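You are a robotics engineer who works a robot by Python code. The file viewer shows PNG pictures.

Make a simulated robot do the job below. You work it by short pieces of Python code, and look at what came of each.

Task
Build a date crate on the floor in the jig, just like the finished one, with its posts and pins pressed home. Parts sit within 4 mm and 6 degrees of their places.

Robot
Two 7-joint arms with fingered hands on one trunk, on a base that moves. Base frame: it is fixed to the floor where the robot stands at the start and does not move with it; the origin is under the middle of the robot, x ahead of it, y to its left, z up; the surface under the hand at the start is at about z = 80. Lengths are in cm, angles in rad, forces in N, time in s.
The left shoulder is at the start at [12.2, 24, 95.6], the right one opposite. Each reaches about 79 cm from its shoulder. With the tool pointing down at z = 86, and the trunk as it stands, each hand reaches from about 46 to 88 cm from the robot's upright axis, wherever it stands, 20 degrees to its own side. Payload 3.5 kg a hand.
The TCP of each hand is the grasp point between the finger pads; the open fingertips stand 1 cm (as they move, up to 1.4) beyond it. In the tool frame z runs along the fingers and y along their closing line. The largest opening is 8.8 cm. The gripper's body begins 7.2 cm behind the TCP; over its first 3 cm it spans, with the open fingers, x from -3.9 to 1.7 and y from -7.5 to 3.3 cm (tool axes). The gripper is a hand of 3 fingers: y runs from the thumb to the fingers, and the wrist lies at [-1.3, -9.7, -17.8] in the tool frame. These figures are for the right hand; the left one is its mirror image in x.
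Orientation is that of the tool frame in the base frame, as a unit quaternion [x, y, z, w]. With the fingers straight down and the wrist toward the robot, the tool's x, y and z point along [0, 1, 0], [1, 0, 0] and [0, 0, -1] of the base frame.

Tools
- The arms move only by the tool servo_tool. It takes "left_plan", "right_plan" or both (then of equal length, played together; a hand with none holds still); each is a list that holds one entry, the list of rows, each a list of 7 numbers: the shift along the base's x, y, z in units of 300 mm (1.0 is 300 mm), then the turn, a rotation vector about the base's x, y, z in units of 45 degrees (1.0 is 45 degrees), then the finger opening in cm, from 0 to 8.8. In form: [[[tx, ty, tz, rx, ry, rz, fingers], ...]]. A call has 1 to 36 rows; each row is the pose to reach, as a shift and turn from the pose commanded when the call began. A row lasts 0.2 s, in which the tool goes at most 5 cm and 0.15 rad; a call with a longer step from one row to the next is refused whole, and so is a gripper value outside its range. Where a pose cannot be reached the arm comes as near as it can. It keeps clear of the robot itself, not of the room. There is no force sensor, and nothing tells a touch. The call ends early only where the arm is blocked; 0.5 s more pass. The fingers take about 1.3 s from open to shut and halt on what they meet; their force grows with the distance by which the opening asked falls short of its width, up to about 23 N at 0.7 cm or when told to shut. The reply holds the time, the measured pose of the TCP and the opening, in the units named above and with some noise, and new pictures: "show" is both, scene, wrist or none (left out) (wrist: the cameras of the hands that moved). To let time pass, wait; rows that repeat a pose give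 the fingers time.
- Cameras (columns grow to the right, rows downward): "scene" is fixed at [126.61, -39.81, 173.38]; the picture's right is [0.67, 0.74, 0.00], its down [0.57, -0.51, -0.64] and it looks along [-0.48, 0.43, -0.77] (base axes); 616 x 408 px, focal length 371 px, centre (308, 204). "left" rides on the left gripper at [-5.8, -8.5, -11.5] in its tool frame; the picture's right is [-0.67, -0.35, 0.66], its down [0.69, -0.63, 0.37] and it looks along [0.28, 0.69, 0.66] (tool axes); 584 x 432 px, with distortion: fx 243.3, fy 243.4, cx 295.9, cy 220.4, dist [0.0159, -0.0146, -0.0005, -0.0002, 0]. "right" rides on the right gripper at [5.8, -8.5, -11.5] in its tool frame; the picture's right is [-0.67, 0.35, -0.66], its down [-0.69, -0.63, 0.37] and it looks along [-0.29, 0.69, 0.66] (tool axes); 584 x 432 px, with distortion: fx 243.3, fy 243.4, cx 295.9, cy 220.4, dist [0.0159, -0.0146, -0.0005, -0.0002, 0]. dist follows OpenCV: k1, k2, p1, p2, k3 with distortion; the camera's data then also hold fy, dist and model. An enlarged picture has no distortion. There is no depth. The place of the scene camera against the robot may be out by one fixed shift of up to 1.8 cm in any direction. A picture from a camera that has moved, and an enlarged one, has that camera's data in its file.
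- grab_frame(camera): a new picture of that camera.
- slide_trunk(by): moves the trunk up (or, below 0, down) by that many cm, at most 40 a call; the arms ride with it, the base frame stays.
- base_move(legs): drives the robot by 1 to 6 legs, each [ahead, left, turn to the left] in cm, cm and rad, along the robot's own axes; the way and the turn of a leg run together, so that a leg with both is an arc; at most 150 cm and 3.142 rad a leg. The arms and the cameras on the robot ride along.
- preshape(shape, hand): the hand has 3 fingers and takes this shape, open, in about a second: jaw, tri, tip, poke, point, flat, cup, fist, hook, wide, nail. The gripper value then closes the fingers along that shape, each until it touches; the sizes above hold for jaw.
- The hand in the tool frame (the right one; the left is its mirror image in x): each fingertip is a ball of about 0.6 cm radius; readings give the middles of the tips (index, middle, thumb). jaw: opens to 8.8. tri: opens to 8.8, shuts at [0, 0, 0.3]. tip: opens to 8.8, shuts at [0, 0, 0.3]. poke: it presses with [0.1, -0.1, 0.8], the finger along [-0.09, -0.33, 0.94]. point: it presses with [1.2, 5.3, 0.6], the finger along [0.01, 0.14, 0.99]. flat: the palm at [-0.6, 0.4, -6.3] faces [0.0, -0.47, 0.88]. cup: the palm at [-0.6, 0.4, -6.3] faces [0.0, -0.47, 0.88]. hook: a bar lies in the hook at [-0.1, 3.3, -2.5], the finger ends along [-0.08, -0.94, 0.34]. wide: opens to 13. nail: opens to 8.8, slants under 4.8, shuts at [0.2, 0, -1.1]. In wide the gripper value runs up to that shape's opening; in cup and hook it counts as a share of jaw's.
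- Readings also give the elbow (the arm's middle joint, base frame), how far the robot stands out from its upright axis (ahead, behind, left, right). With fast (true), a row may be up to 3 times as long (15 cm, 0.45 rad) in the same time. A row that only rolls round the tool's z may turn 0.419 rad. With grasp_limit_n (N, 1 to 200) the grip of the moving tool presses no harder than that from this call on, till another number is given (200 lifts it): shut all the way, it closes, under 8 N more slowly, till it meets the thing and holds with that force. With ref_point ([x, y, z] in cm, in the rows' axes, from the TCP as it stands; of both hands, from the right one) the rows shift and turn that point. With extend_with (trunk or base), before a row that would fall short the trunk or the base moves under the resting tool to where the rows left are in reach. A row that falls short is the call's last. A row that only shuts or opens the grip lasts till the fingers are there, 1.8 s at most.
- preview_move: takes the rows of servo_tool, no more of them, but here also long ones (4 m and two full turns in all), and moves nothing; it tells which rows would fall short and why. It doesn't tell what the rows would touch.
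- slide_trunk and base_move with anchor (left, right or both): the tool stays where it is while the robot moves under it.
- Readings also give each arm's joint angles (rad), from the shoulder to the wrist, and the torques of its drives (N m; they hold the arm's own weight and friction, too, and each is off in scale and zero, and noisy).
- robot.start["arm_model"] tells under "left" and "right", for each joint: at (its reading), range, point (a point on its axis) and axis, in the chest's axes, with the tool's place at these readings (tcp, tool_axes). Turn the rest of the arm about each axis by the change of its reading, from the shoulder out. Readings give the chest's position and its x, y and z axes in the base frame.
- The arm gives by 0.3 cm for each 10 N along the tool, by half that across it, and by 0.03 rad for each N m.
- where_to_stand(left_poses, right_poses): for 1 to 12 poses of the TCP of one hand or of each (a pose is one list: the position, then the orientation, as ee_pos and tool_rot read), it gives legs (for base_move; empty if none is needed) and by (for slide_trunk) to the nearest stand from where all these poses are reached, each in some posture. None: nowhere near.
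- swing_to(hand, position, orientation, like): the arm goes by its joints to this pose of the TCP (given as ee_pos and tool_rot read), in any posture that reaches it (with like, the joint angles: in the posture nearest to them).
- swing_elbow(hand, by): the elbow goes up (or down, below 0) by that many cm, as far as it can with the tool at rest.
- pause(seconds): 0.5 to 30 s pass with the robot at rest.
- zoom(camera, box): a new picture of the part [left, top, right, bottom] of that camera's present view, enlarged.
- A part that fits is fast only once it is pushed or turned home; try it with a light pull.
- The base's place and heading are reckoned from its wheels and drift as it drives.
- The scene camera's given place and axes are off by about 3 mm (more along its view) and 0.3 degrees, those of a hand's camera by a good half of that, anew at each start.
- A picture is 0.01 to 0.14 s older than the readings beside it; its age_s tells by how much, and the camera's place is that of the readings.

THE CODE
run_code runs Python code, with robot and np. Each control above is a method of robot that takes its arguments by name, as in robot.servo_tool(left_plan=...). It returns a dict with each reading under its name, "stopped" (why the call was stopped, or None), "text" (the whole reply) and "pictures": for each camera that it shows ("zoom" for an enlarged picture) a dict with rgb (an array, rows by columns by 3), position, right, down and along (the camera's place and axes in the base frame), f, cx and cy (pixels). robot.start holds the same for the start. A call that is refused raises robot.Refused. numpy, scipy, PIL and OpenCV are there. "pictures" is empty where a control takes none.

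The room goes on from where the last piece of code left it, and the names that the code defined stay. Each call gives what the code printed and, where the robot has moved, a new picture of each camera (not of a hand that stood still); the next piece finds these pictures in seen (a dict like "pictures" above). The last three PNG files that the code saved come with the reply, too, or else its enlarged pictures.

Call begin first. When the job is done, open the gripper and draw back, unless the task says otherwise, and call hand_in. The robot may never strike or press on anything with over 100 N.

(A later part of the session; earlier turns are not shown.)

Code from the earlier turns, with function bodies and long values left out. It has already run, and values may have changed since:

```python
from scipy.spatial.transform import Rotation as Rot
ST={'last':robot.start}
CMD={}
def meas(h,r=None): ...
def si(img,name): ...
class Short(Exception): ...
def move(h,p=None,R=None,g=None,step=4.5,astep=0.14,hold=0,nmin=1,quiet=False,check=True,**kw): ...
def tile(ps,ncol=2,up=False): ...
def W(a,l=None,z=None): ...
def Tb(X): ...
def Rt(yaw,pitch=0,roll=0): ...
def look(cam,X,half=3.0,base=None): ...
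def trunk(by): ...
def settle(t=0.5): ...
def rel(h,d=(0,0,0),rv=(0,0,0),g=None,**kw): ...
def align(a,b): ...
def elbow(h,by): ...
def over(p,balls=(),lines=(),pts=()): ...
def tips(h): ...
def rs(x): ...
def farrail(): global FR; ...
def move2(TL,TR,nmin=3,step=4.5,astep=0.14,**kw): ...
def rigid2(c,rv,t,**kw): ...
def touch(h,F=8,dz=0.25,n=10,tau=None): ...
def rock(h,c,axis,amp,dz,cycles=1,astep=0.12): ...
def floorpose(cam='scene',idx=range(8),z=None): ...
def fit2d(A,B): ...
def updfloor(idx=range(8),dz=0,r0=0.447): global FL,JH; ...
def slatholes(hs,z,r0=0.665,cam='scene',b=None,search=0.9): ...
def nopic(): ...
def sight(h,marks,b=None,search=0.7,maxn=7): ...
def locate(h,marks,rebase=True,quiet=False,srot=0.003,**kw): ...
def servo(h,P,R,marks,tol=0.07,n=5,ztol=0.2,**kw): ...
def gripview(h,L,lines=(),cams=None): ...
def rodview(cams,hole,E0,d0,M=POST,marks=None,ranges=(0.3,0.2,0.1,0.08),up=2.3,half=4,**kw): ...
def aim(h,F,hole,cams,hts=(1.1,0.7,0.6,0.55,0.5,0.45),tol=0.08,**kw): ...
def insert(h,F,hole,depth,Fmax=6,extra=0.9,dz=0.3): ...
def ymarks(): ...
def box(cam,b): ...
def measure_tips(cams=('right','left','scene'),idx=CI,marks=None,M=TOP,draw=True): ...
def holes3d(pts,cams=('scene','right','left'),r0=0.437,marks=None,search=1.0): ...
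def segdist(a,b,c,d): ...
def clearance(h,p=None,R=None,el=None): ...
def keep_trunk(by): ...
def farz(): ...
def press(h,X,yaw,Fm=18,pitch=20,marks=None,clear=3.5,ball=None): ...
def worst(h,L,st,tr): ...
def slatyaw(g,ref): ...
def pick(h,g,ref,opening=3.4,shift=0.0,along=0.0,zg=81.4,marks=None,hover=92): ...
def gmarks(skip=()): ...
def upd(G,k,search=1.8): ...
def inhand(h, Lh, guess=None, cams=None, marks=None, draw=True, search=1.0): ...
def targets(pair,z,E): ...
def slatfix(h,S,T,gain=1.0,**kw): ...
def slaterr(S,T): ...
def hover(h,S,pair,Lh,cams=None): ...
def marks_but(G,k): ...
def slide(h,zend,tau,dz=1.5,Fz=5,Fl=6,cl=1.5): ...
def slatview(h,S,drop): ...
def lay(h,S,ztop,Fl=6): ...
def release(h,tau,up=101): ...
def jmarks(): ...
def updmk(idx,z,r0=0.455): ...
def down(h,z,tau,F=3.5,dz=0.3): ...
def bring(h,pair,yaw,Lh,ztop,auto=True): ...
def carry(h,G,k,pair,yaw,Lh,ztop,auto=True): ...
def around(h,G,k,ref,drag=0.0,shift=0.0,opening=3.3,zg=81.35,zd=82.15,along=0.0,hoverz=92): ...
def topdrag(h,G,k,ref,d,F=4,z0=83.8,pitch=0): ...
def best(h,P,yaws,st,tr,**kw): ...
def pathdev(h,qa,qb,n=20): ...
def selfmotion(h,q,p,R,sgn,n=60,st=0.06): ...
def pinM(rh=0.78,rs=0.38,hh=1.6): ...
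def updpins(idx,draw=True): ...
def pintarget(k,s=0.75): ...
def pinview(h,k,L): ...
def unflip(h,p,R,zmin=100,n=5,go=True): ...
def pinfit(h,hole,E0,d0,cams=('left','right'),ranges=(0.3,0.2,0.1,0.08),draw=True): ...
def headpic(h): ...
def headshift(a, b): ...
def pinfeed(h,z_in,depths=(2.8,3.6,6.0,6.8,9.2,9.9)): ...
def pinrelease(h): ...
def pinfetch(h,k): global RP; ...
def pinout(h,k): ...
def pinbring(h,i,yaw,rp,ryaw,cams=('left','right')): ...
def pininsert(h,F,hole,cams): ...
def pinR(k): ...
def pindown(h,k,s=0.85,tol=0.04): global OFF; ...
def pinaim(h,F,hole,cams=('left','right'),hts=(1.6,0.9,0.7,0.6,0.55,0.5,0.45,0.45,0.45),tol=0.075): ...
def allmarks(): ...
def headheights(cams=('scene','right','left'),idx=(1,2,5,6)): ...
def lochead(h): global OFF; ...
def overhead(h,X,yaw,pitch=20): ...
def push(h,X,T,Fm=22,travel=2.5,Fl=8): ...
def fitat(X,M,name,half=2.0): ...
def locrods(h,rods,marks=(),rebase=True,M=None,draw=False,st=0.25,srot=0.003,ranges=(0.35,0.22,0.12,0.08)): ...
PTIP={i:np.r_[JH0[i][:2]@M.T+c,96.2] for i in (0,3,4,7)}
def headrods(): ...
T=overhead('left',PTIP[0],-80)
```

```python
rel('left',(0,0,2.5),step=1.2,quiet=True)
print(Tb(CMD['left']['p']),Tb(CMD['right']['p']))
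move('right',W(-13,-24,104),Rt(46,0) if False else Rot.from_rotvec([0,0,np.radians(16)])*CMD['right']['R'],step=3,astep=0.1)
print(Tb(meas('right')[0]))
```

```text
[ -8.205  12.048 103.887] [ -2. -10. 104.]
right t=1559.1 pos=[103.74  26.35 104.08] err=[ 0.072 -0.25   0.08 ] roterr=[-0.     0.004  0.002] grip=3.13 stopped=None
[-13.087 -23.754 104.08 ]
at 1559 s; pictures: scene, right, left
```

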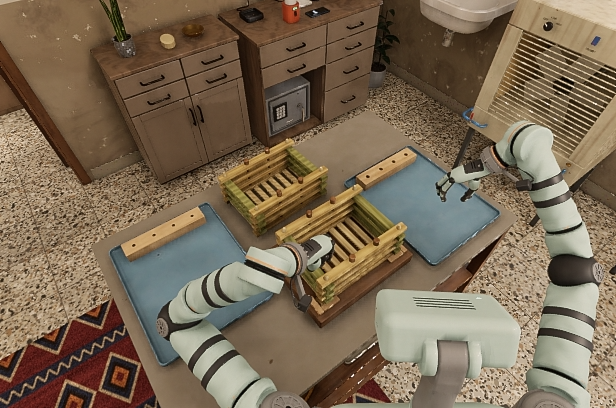

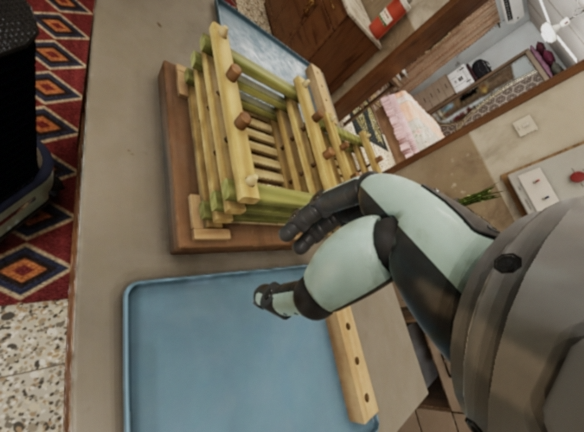

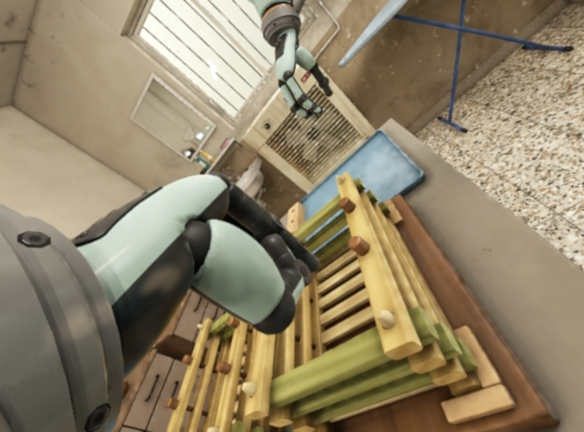

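```python
try:
    move('right',W(-11,-25,104),Rot.from_rotvec([0,0,np.radians(-24)])*CMD['right']['R'],step=3,astep=0.1)
except Short as e: print('short',e)
T=overhead('left',PTIP[7],-65)
print(CMD['left']['p']-T)
```

```text
right t=1560.5 pos=[101.68  27.61 104.09] err=[-0.05  -0.107  0.09 ] roterr=[ 0.    -0.003  0.006] grip=3.13 stopped=None
[1.754, 0.586, -0.377, 1.325, 1.332, -1.66, 0.745]
left rods [0, 27] holes 3 true [  9.077 -11.831  99.225] true-meas [ 0.097  0.049 -0.045] med 0.034
left rods [0, 27] holes 3 true [  9.172 -11.736  98.437] true-meas [ 0.238  0.057 -0.133] med 0.035
left rods [27] holes 3 true [  8.723 -11.685  98.321] true-meas [ 0.246 -0.015 -0.079] med 0.035
left rods [0, 27] holes 3 true [  8.991 -11.687  98.115] true-meas [ 0.174 -0.018 -0.185] med 0.037
locate: too few 0
ball-head [ 0.035 -0.012  1.298]
[-0.041  0.017  0.778]
at 1566 s; pictures: scene, right, left, a.png
```

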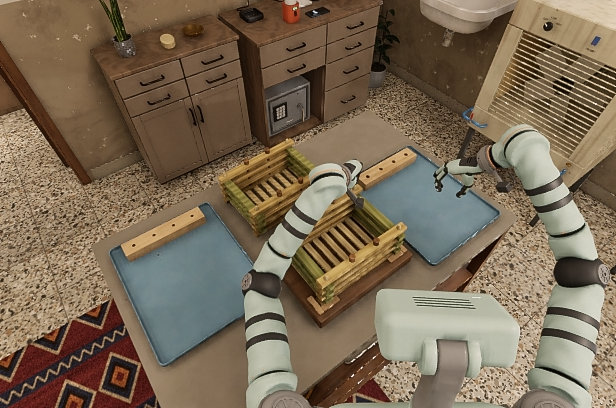

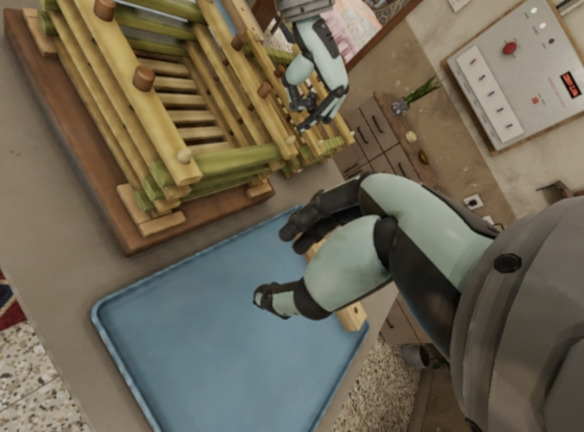

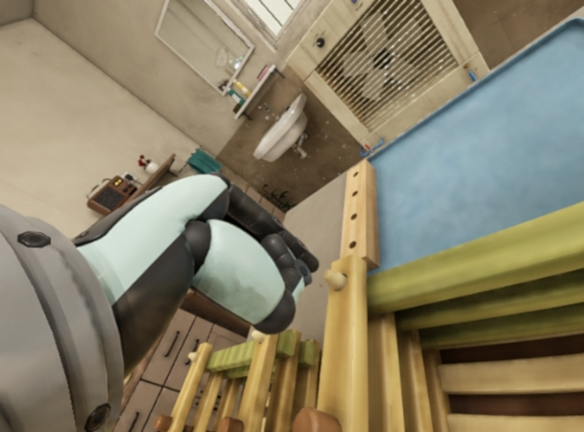

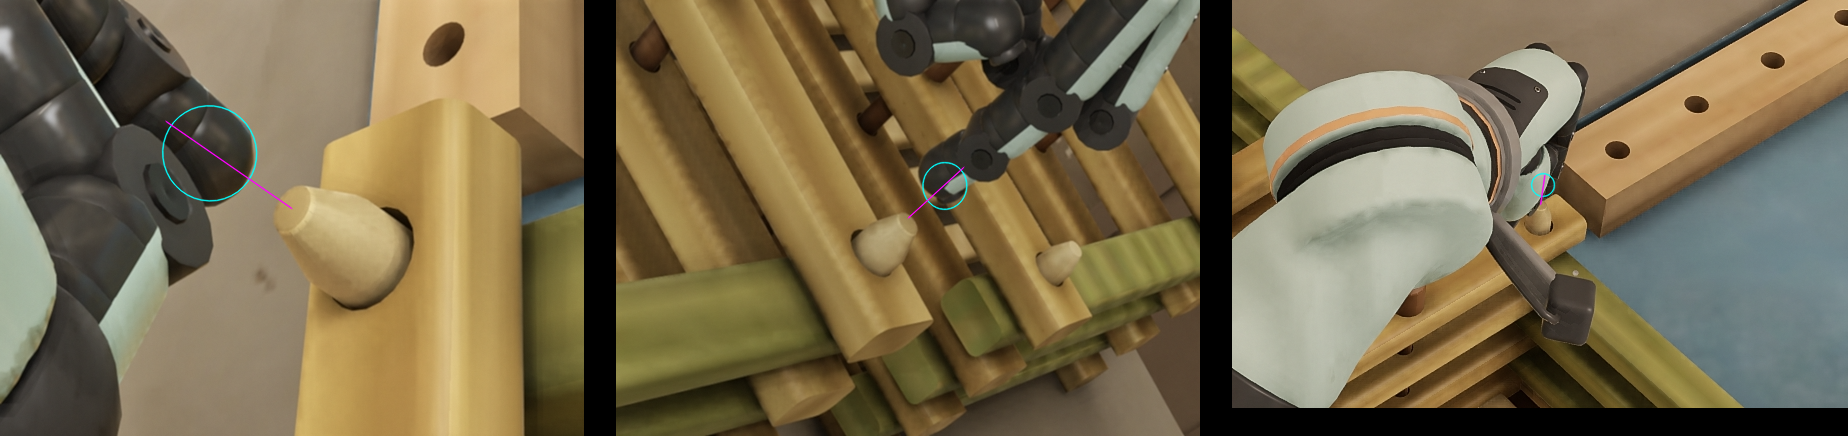

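```python
push('left',PTIP[7],T,Fm=18,travel=1.4,Fl=6)
```

```text
z -0.52 meas -0.20 [ 0.986 -2.168  2.311] [-0.1, 0.25, 0.36]
  z -0.74 meas -0.23 [ 1.832 -1.459  6.018] [-0.23, 0.09, 0.31]
  z -0.96 meas -0.26 [ 3.986 -3.172  9.094] [-0.23, 0.09, 0.31]
  z -1.18 meas -0.35 [ 3.447 -3.819 11.569] [-0.13, 0.25, 0.32]
  z -1.40 meas -0.36 [ 4.478 -6.175 14.511] [-0.13, 0.25, 0.32]
at 1577 s; pictures: scene, left, a.png
```

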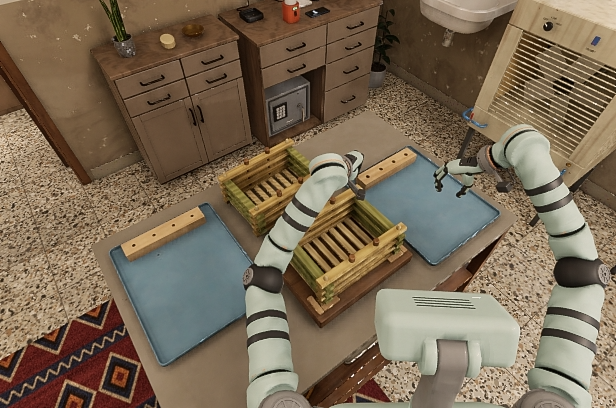

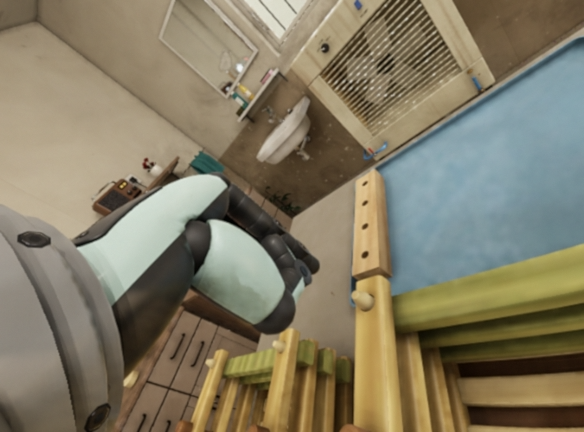

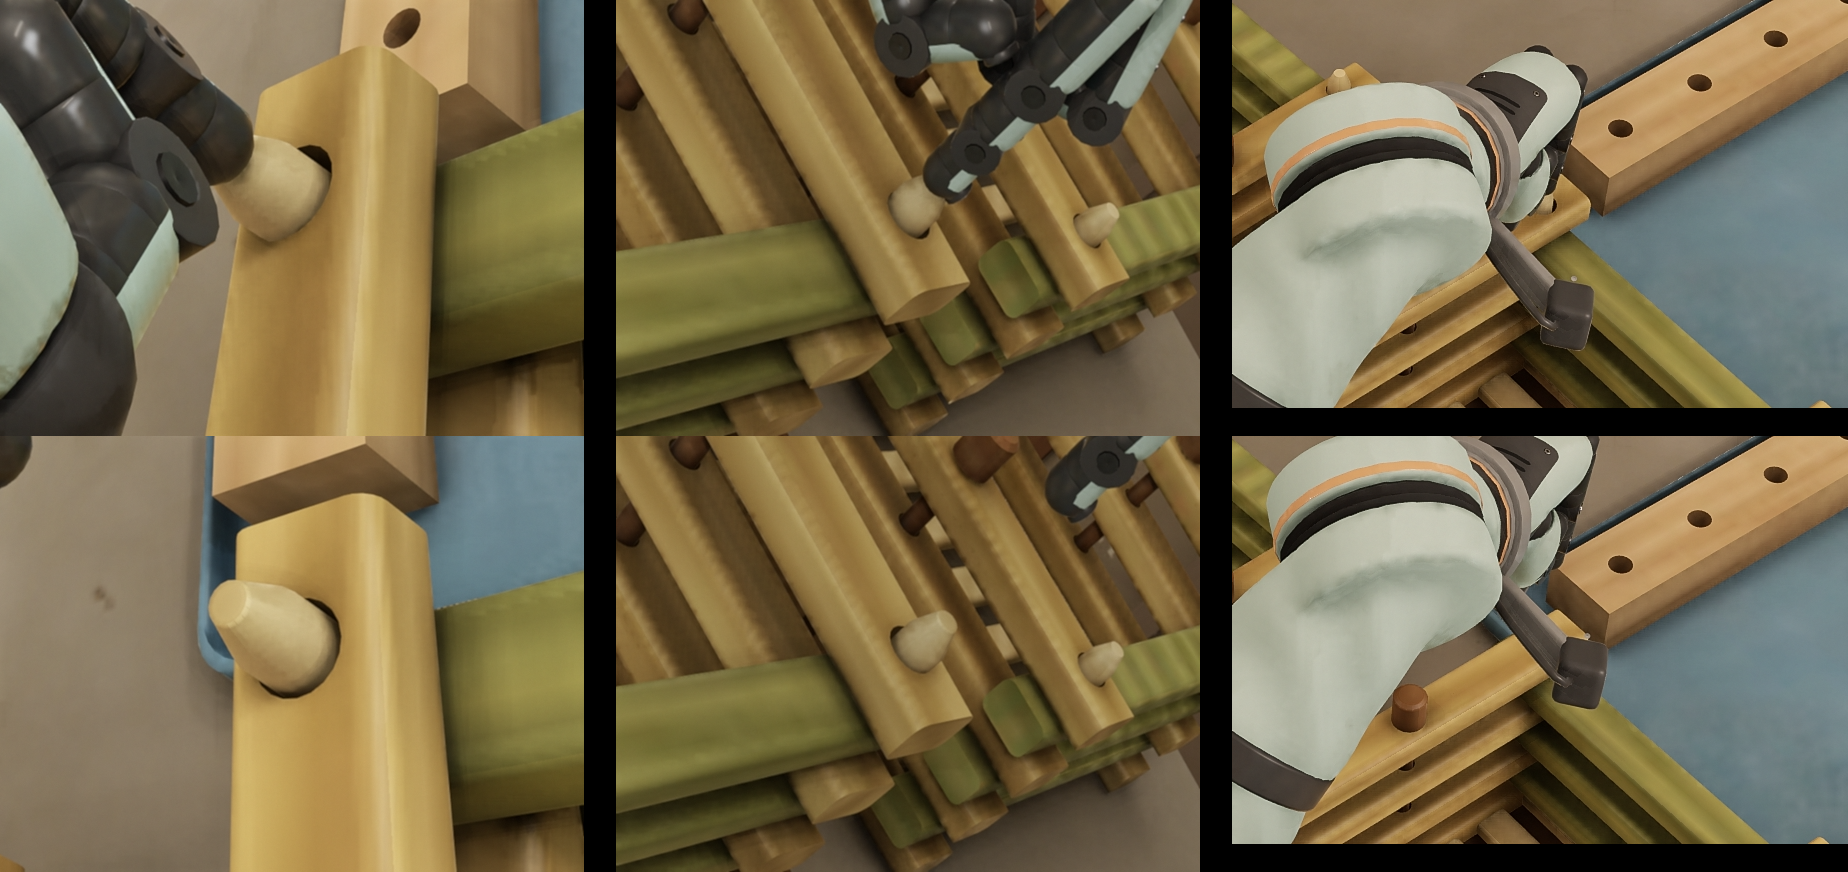

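```python
rel('left',(0,0,2),step=1.2,quiet=True)
try:
    move('right',W(-13,-28,104),Rot.from_rotvec([0,0,np.radians(14)])*CMD['right']['R'],step=3,astep=0.1)
except Short as e: print('short',e)
T=overhead('left',PTIP[3],-82)
print(CMD['left']['p']-T)
```

```text
right t=1578.9 pos=[103.92  30.43 104.04] err=[ 0.016 -0.163  0.04 ] roterr=[ 0.002 -0.001  0.   ] grip=3.13 stopped=None
[1.738, 0.52, -0.436, 1.728, 1.534, -1.827, 1.019]
left rods [27, 25] holes 0 true [ -8.121 -11.988  99.16 ] true-meas [ 0.133  0.    -0.2  ] med 0.027
left rods [0, 27, 27] holes 0 true [ -7.982 -11.539  98.912] true-meas [0.007 0.173 0.052] med 0.04
left rods [0, 27, 27] holes 0 true [ -8.023 -11.871  98.37 ] true-meas [-0.047  0.241 -0.1  ] med 0.039
locate: too few 0
ball-head [-0.048  0.023  1.553]
[ 0.05  -0.026  1.033]
at 1584 s; pictures: scene, right, left, a.png
```

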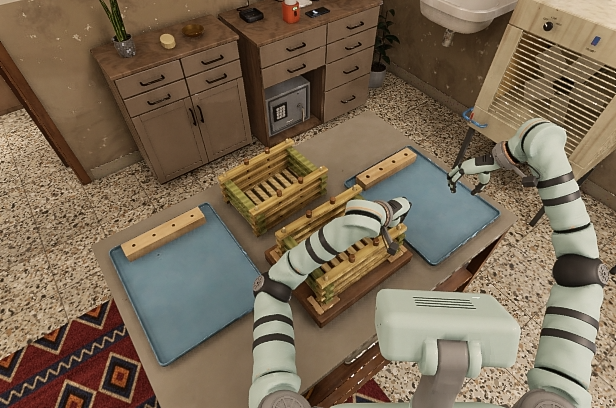

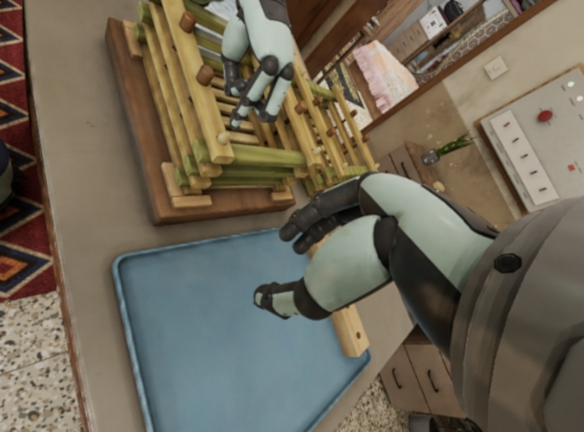

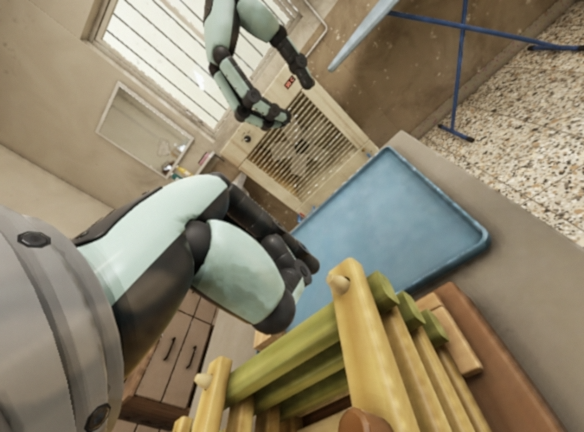

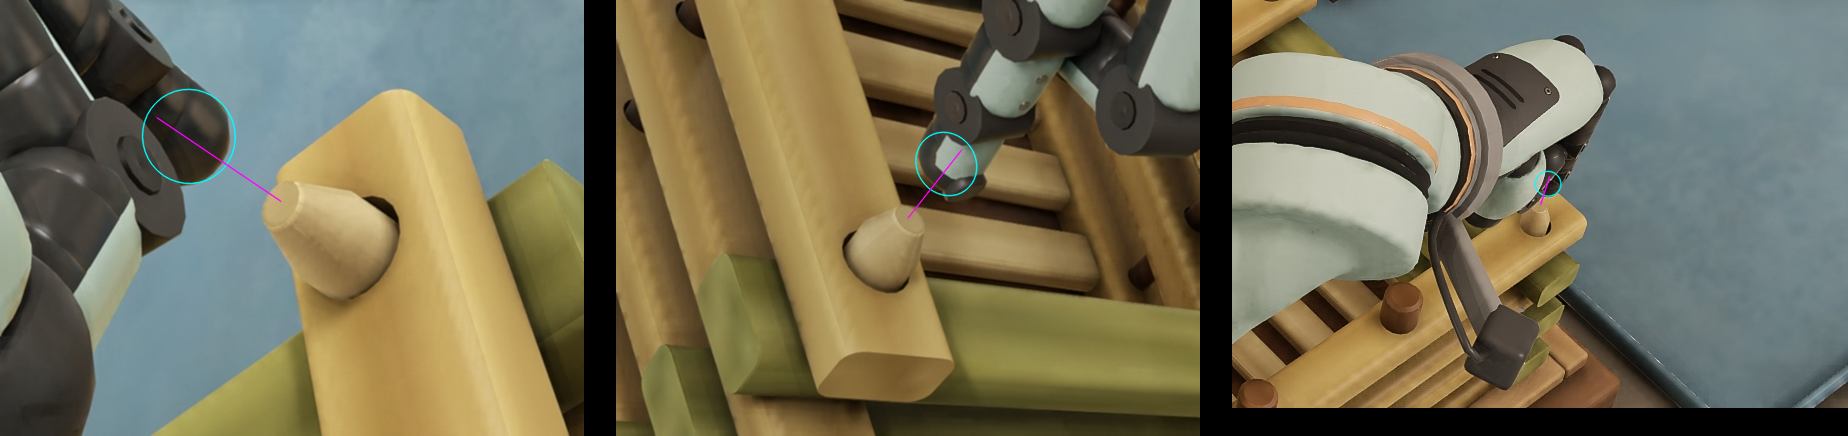

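```python
push('left',PTIP[3],T,Fm=18,travel=1.45,Fl=7)
```

```text
z -0.49 meas -0.20 [-0.597 -1.875  2.188] [-0.22, 0.06, 0.28]
  z -0.71 meas -0.25 [-0.308  1.028  5.735] [-0.22, 0.06, 0.28]
  z -0.93 meas -0.30 [-0.163 -0.335  8.393] [-0.22, 0.06, 0.28]
  z -1.15 meas -0.33 [ 1.081 -2.069 11.033] [-0.2, -0.01, 0.23]
  z -1.37 meas -0.35 [ 1.5   -1.937 14.199] [-0.2, -0.01, 0.23]
  z -1.59 meas -0.40 [ 1.52  -2.562 19.718] [-0.16, 0.16, 0.3]
at 1595 s; pictures: scene, left, a.png
```

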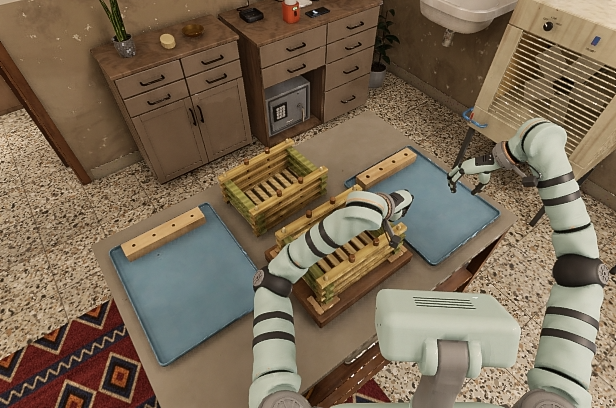

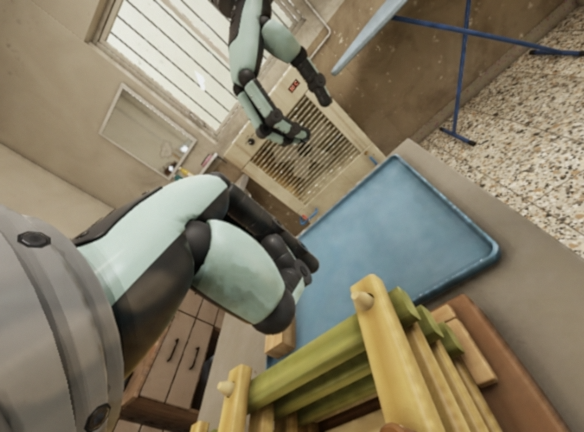

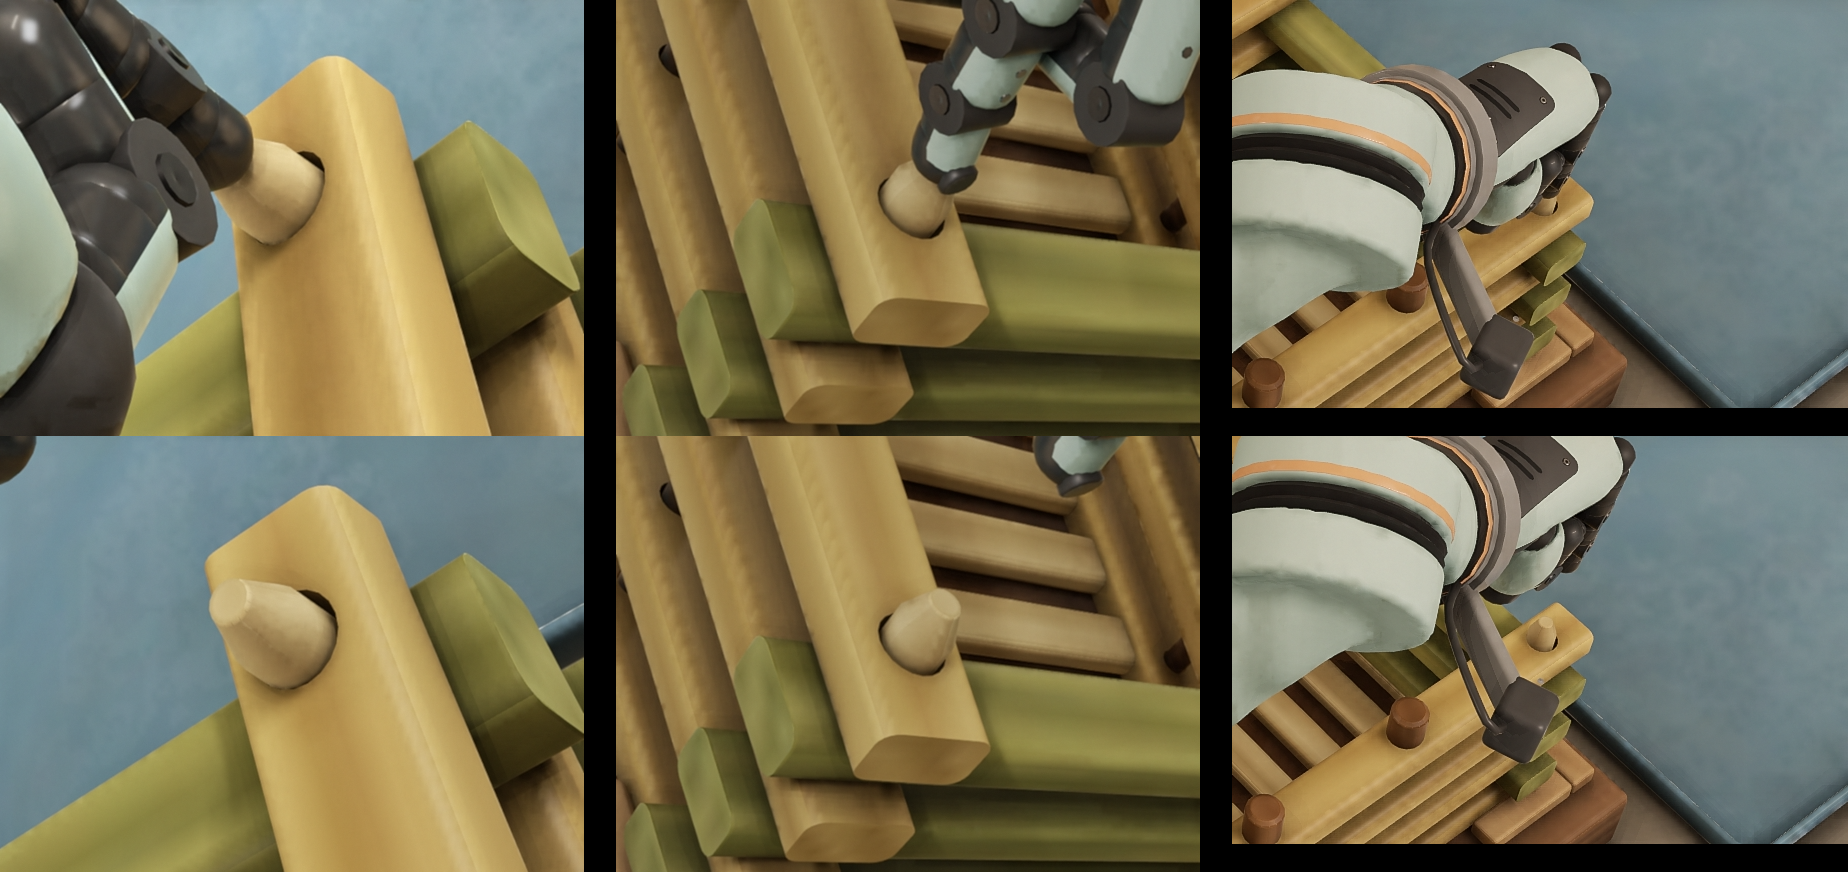

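```python
rel('left',(0,0,6),step=2,quiet=True)
move('left',W(-4,12,108),Rt(-70,20),step=3,astep=0.1)
move('left',W(-2,30,108),Rt(-60,20),step=3,astep=0.1)
for hh in ('left','right'):
    r=robot.preshape(shape='jaw',hand=hh); ST['last']=r; CMD[hh]['g']=8.8; print(r['stopped'])
settle(1.0)
print(Tb(meas('left')[0]),Tb(meas('right')[0]))
V=[look('scene',W(0,0,90),19),look('scene',W(31,1.5,87),19)]
si(tile(V,2),'a.png')
V=[look(c,W(0,0,89),16) for c in ('left','right')]
si(tile(V,2),'b.png')
V=[look('scene',W(-8.4,12,87),5),look('scene',W(8.6,12,87),5),look('scene',W(-8.1,-12,87),5),look('right',W(-8.1,-12,87),5),look('right',W(8.9,-12,87),5),look('left',W(8.6,12,87),5)]
si(tile(V,3),'c.png')
nopic()
```

```text
left t=1599.3 pos=[ 92.52  -8.73 108.09] err=[-0.036  0.075  0.09 ] roterr=[ 0.003 -0.006  0.   ] grip=0.01 stopped=None
left t=1601.3 pos=[ 89.45 -26.4  108.08] err=[-0.046  0.255  0.08 ] roterr=[ 0.003 -0.005 -0.003] grip=0.01 stopped=None
None
None
[ -1.957  29.727 108.22 ] [-13.149 -27.785 103.98 ]
at 1605 s; pictures: scene, right, left, a.png, b.png, c.png
```

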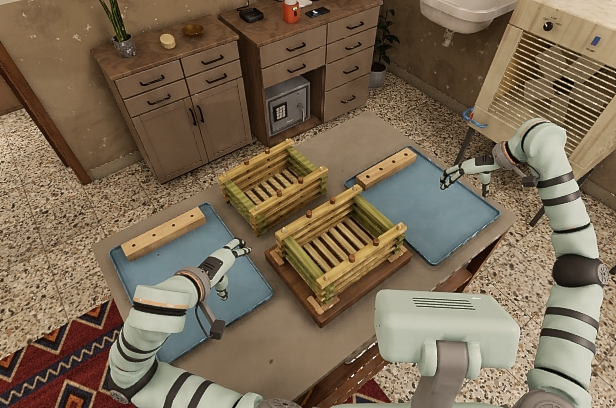

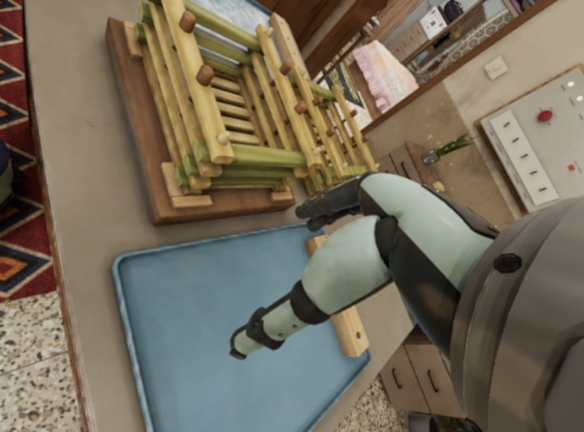

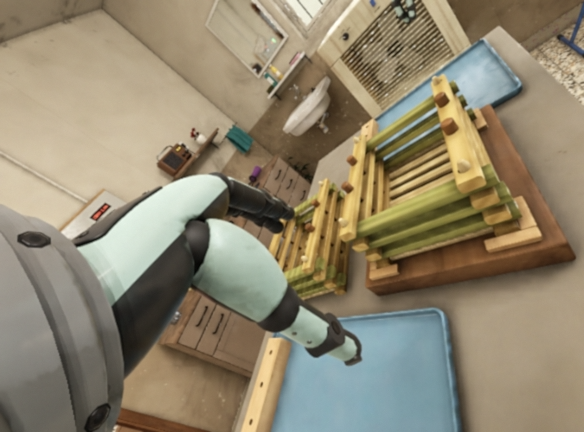

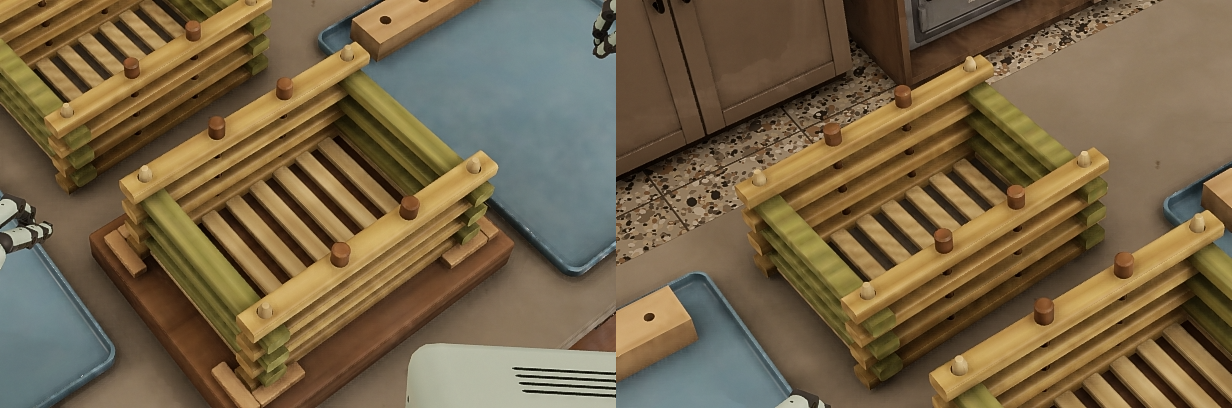

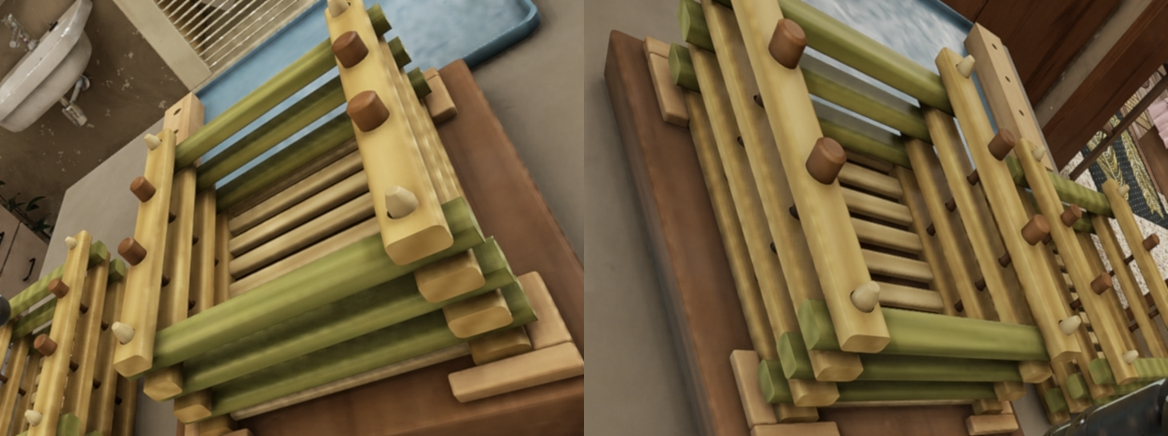

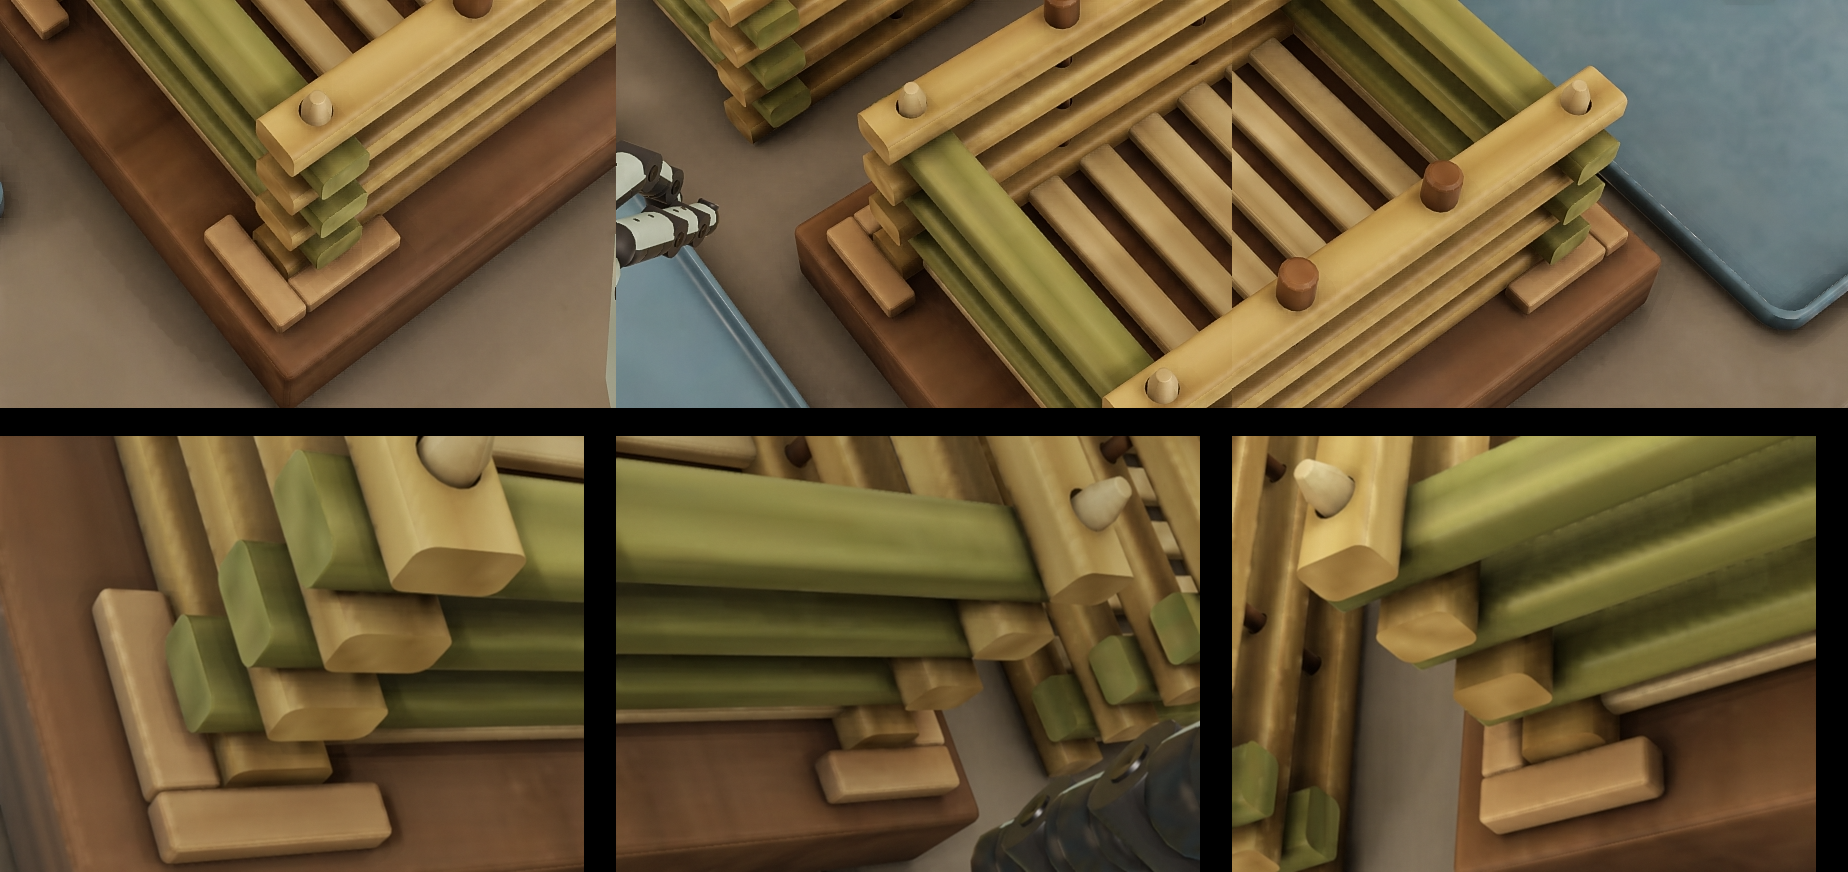

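```python
trunk(8)
settle(2.0)
print(Tb(meas('left')[0]),Tb(meas('right')[0]))
V=[look('scene',W(0,0,90),19),look('scene',W(31,1.5,87),19)]
si(tile(V,2),'a.png'); nopic()
```

```text
trunk [-15.0, 30.5] None [137.43, -23.68, 106.76]
[ -1.912  29.8   115.94 ] [-13.098 -27.792 111.92 ]
at 1608 s; pictures: scene, right, left, a.png
```

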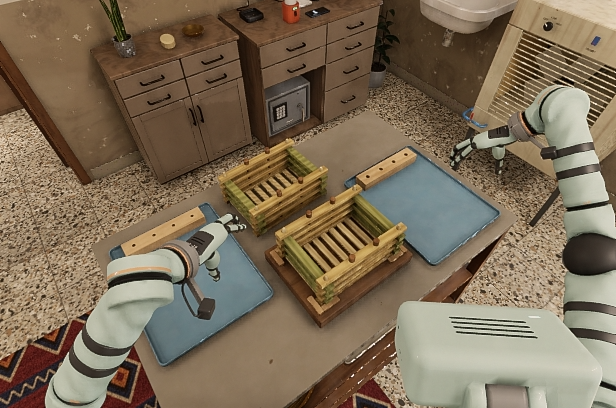

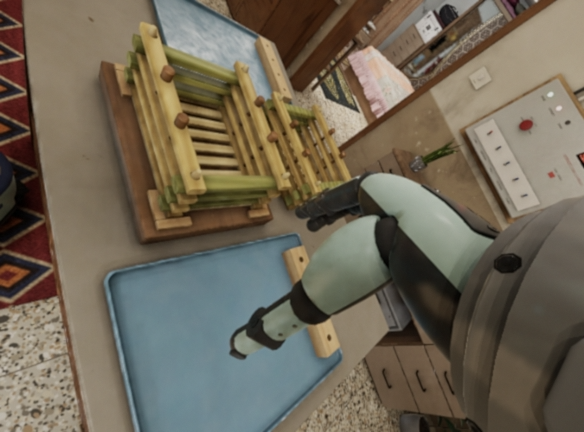

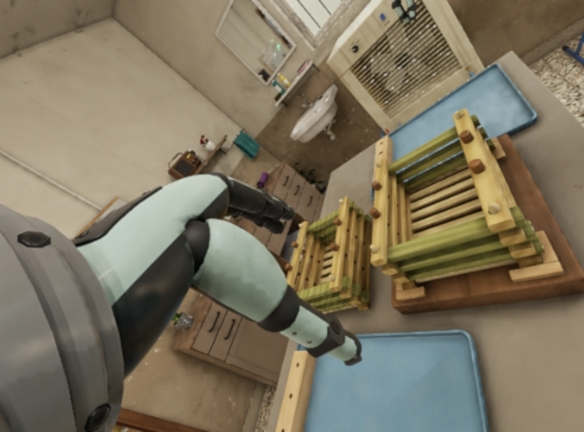

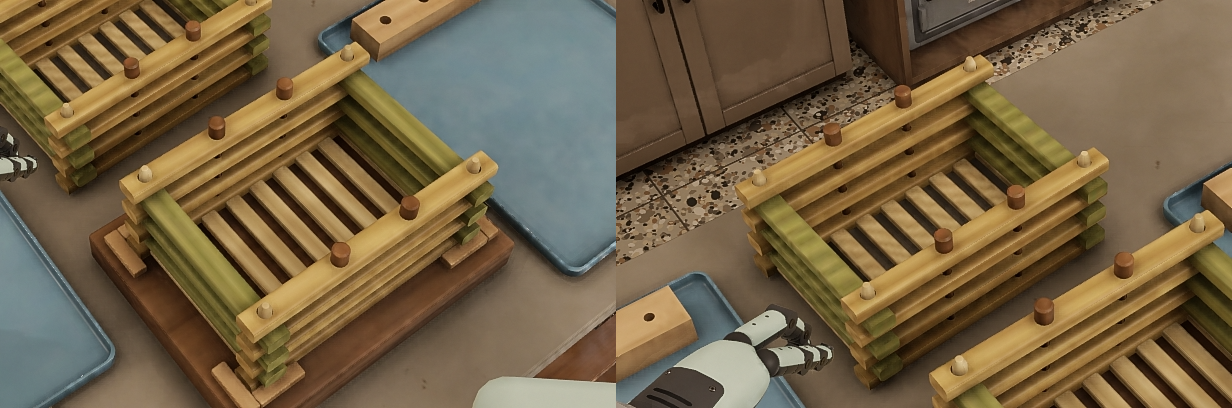

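Request:
hand_in()

```text
Handed in.
```

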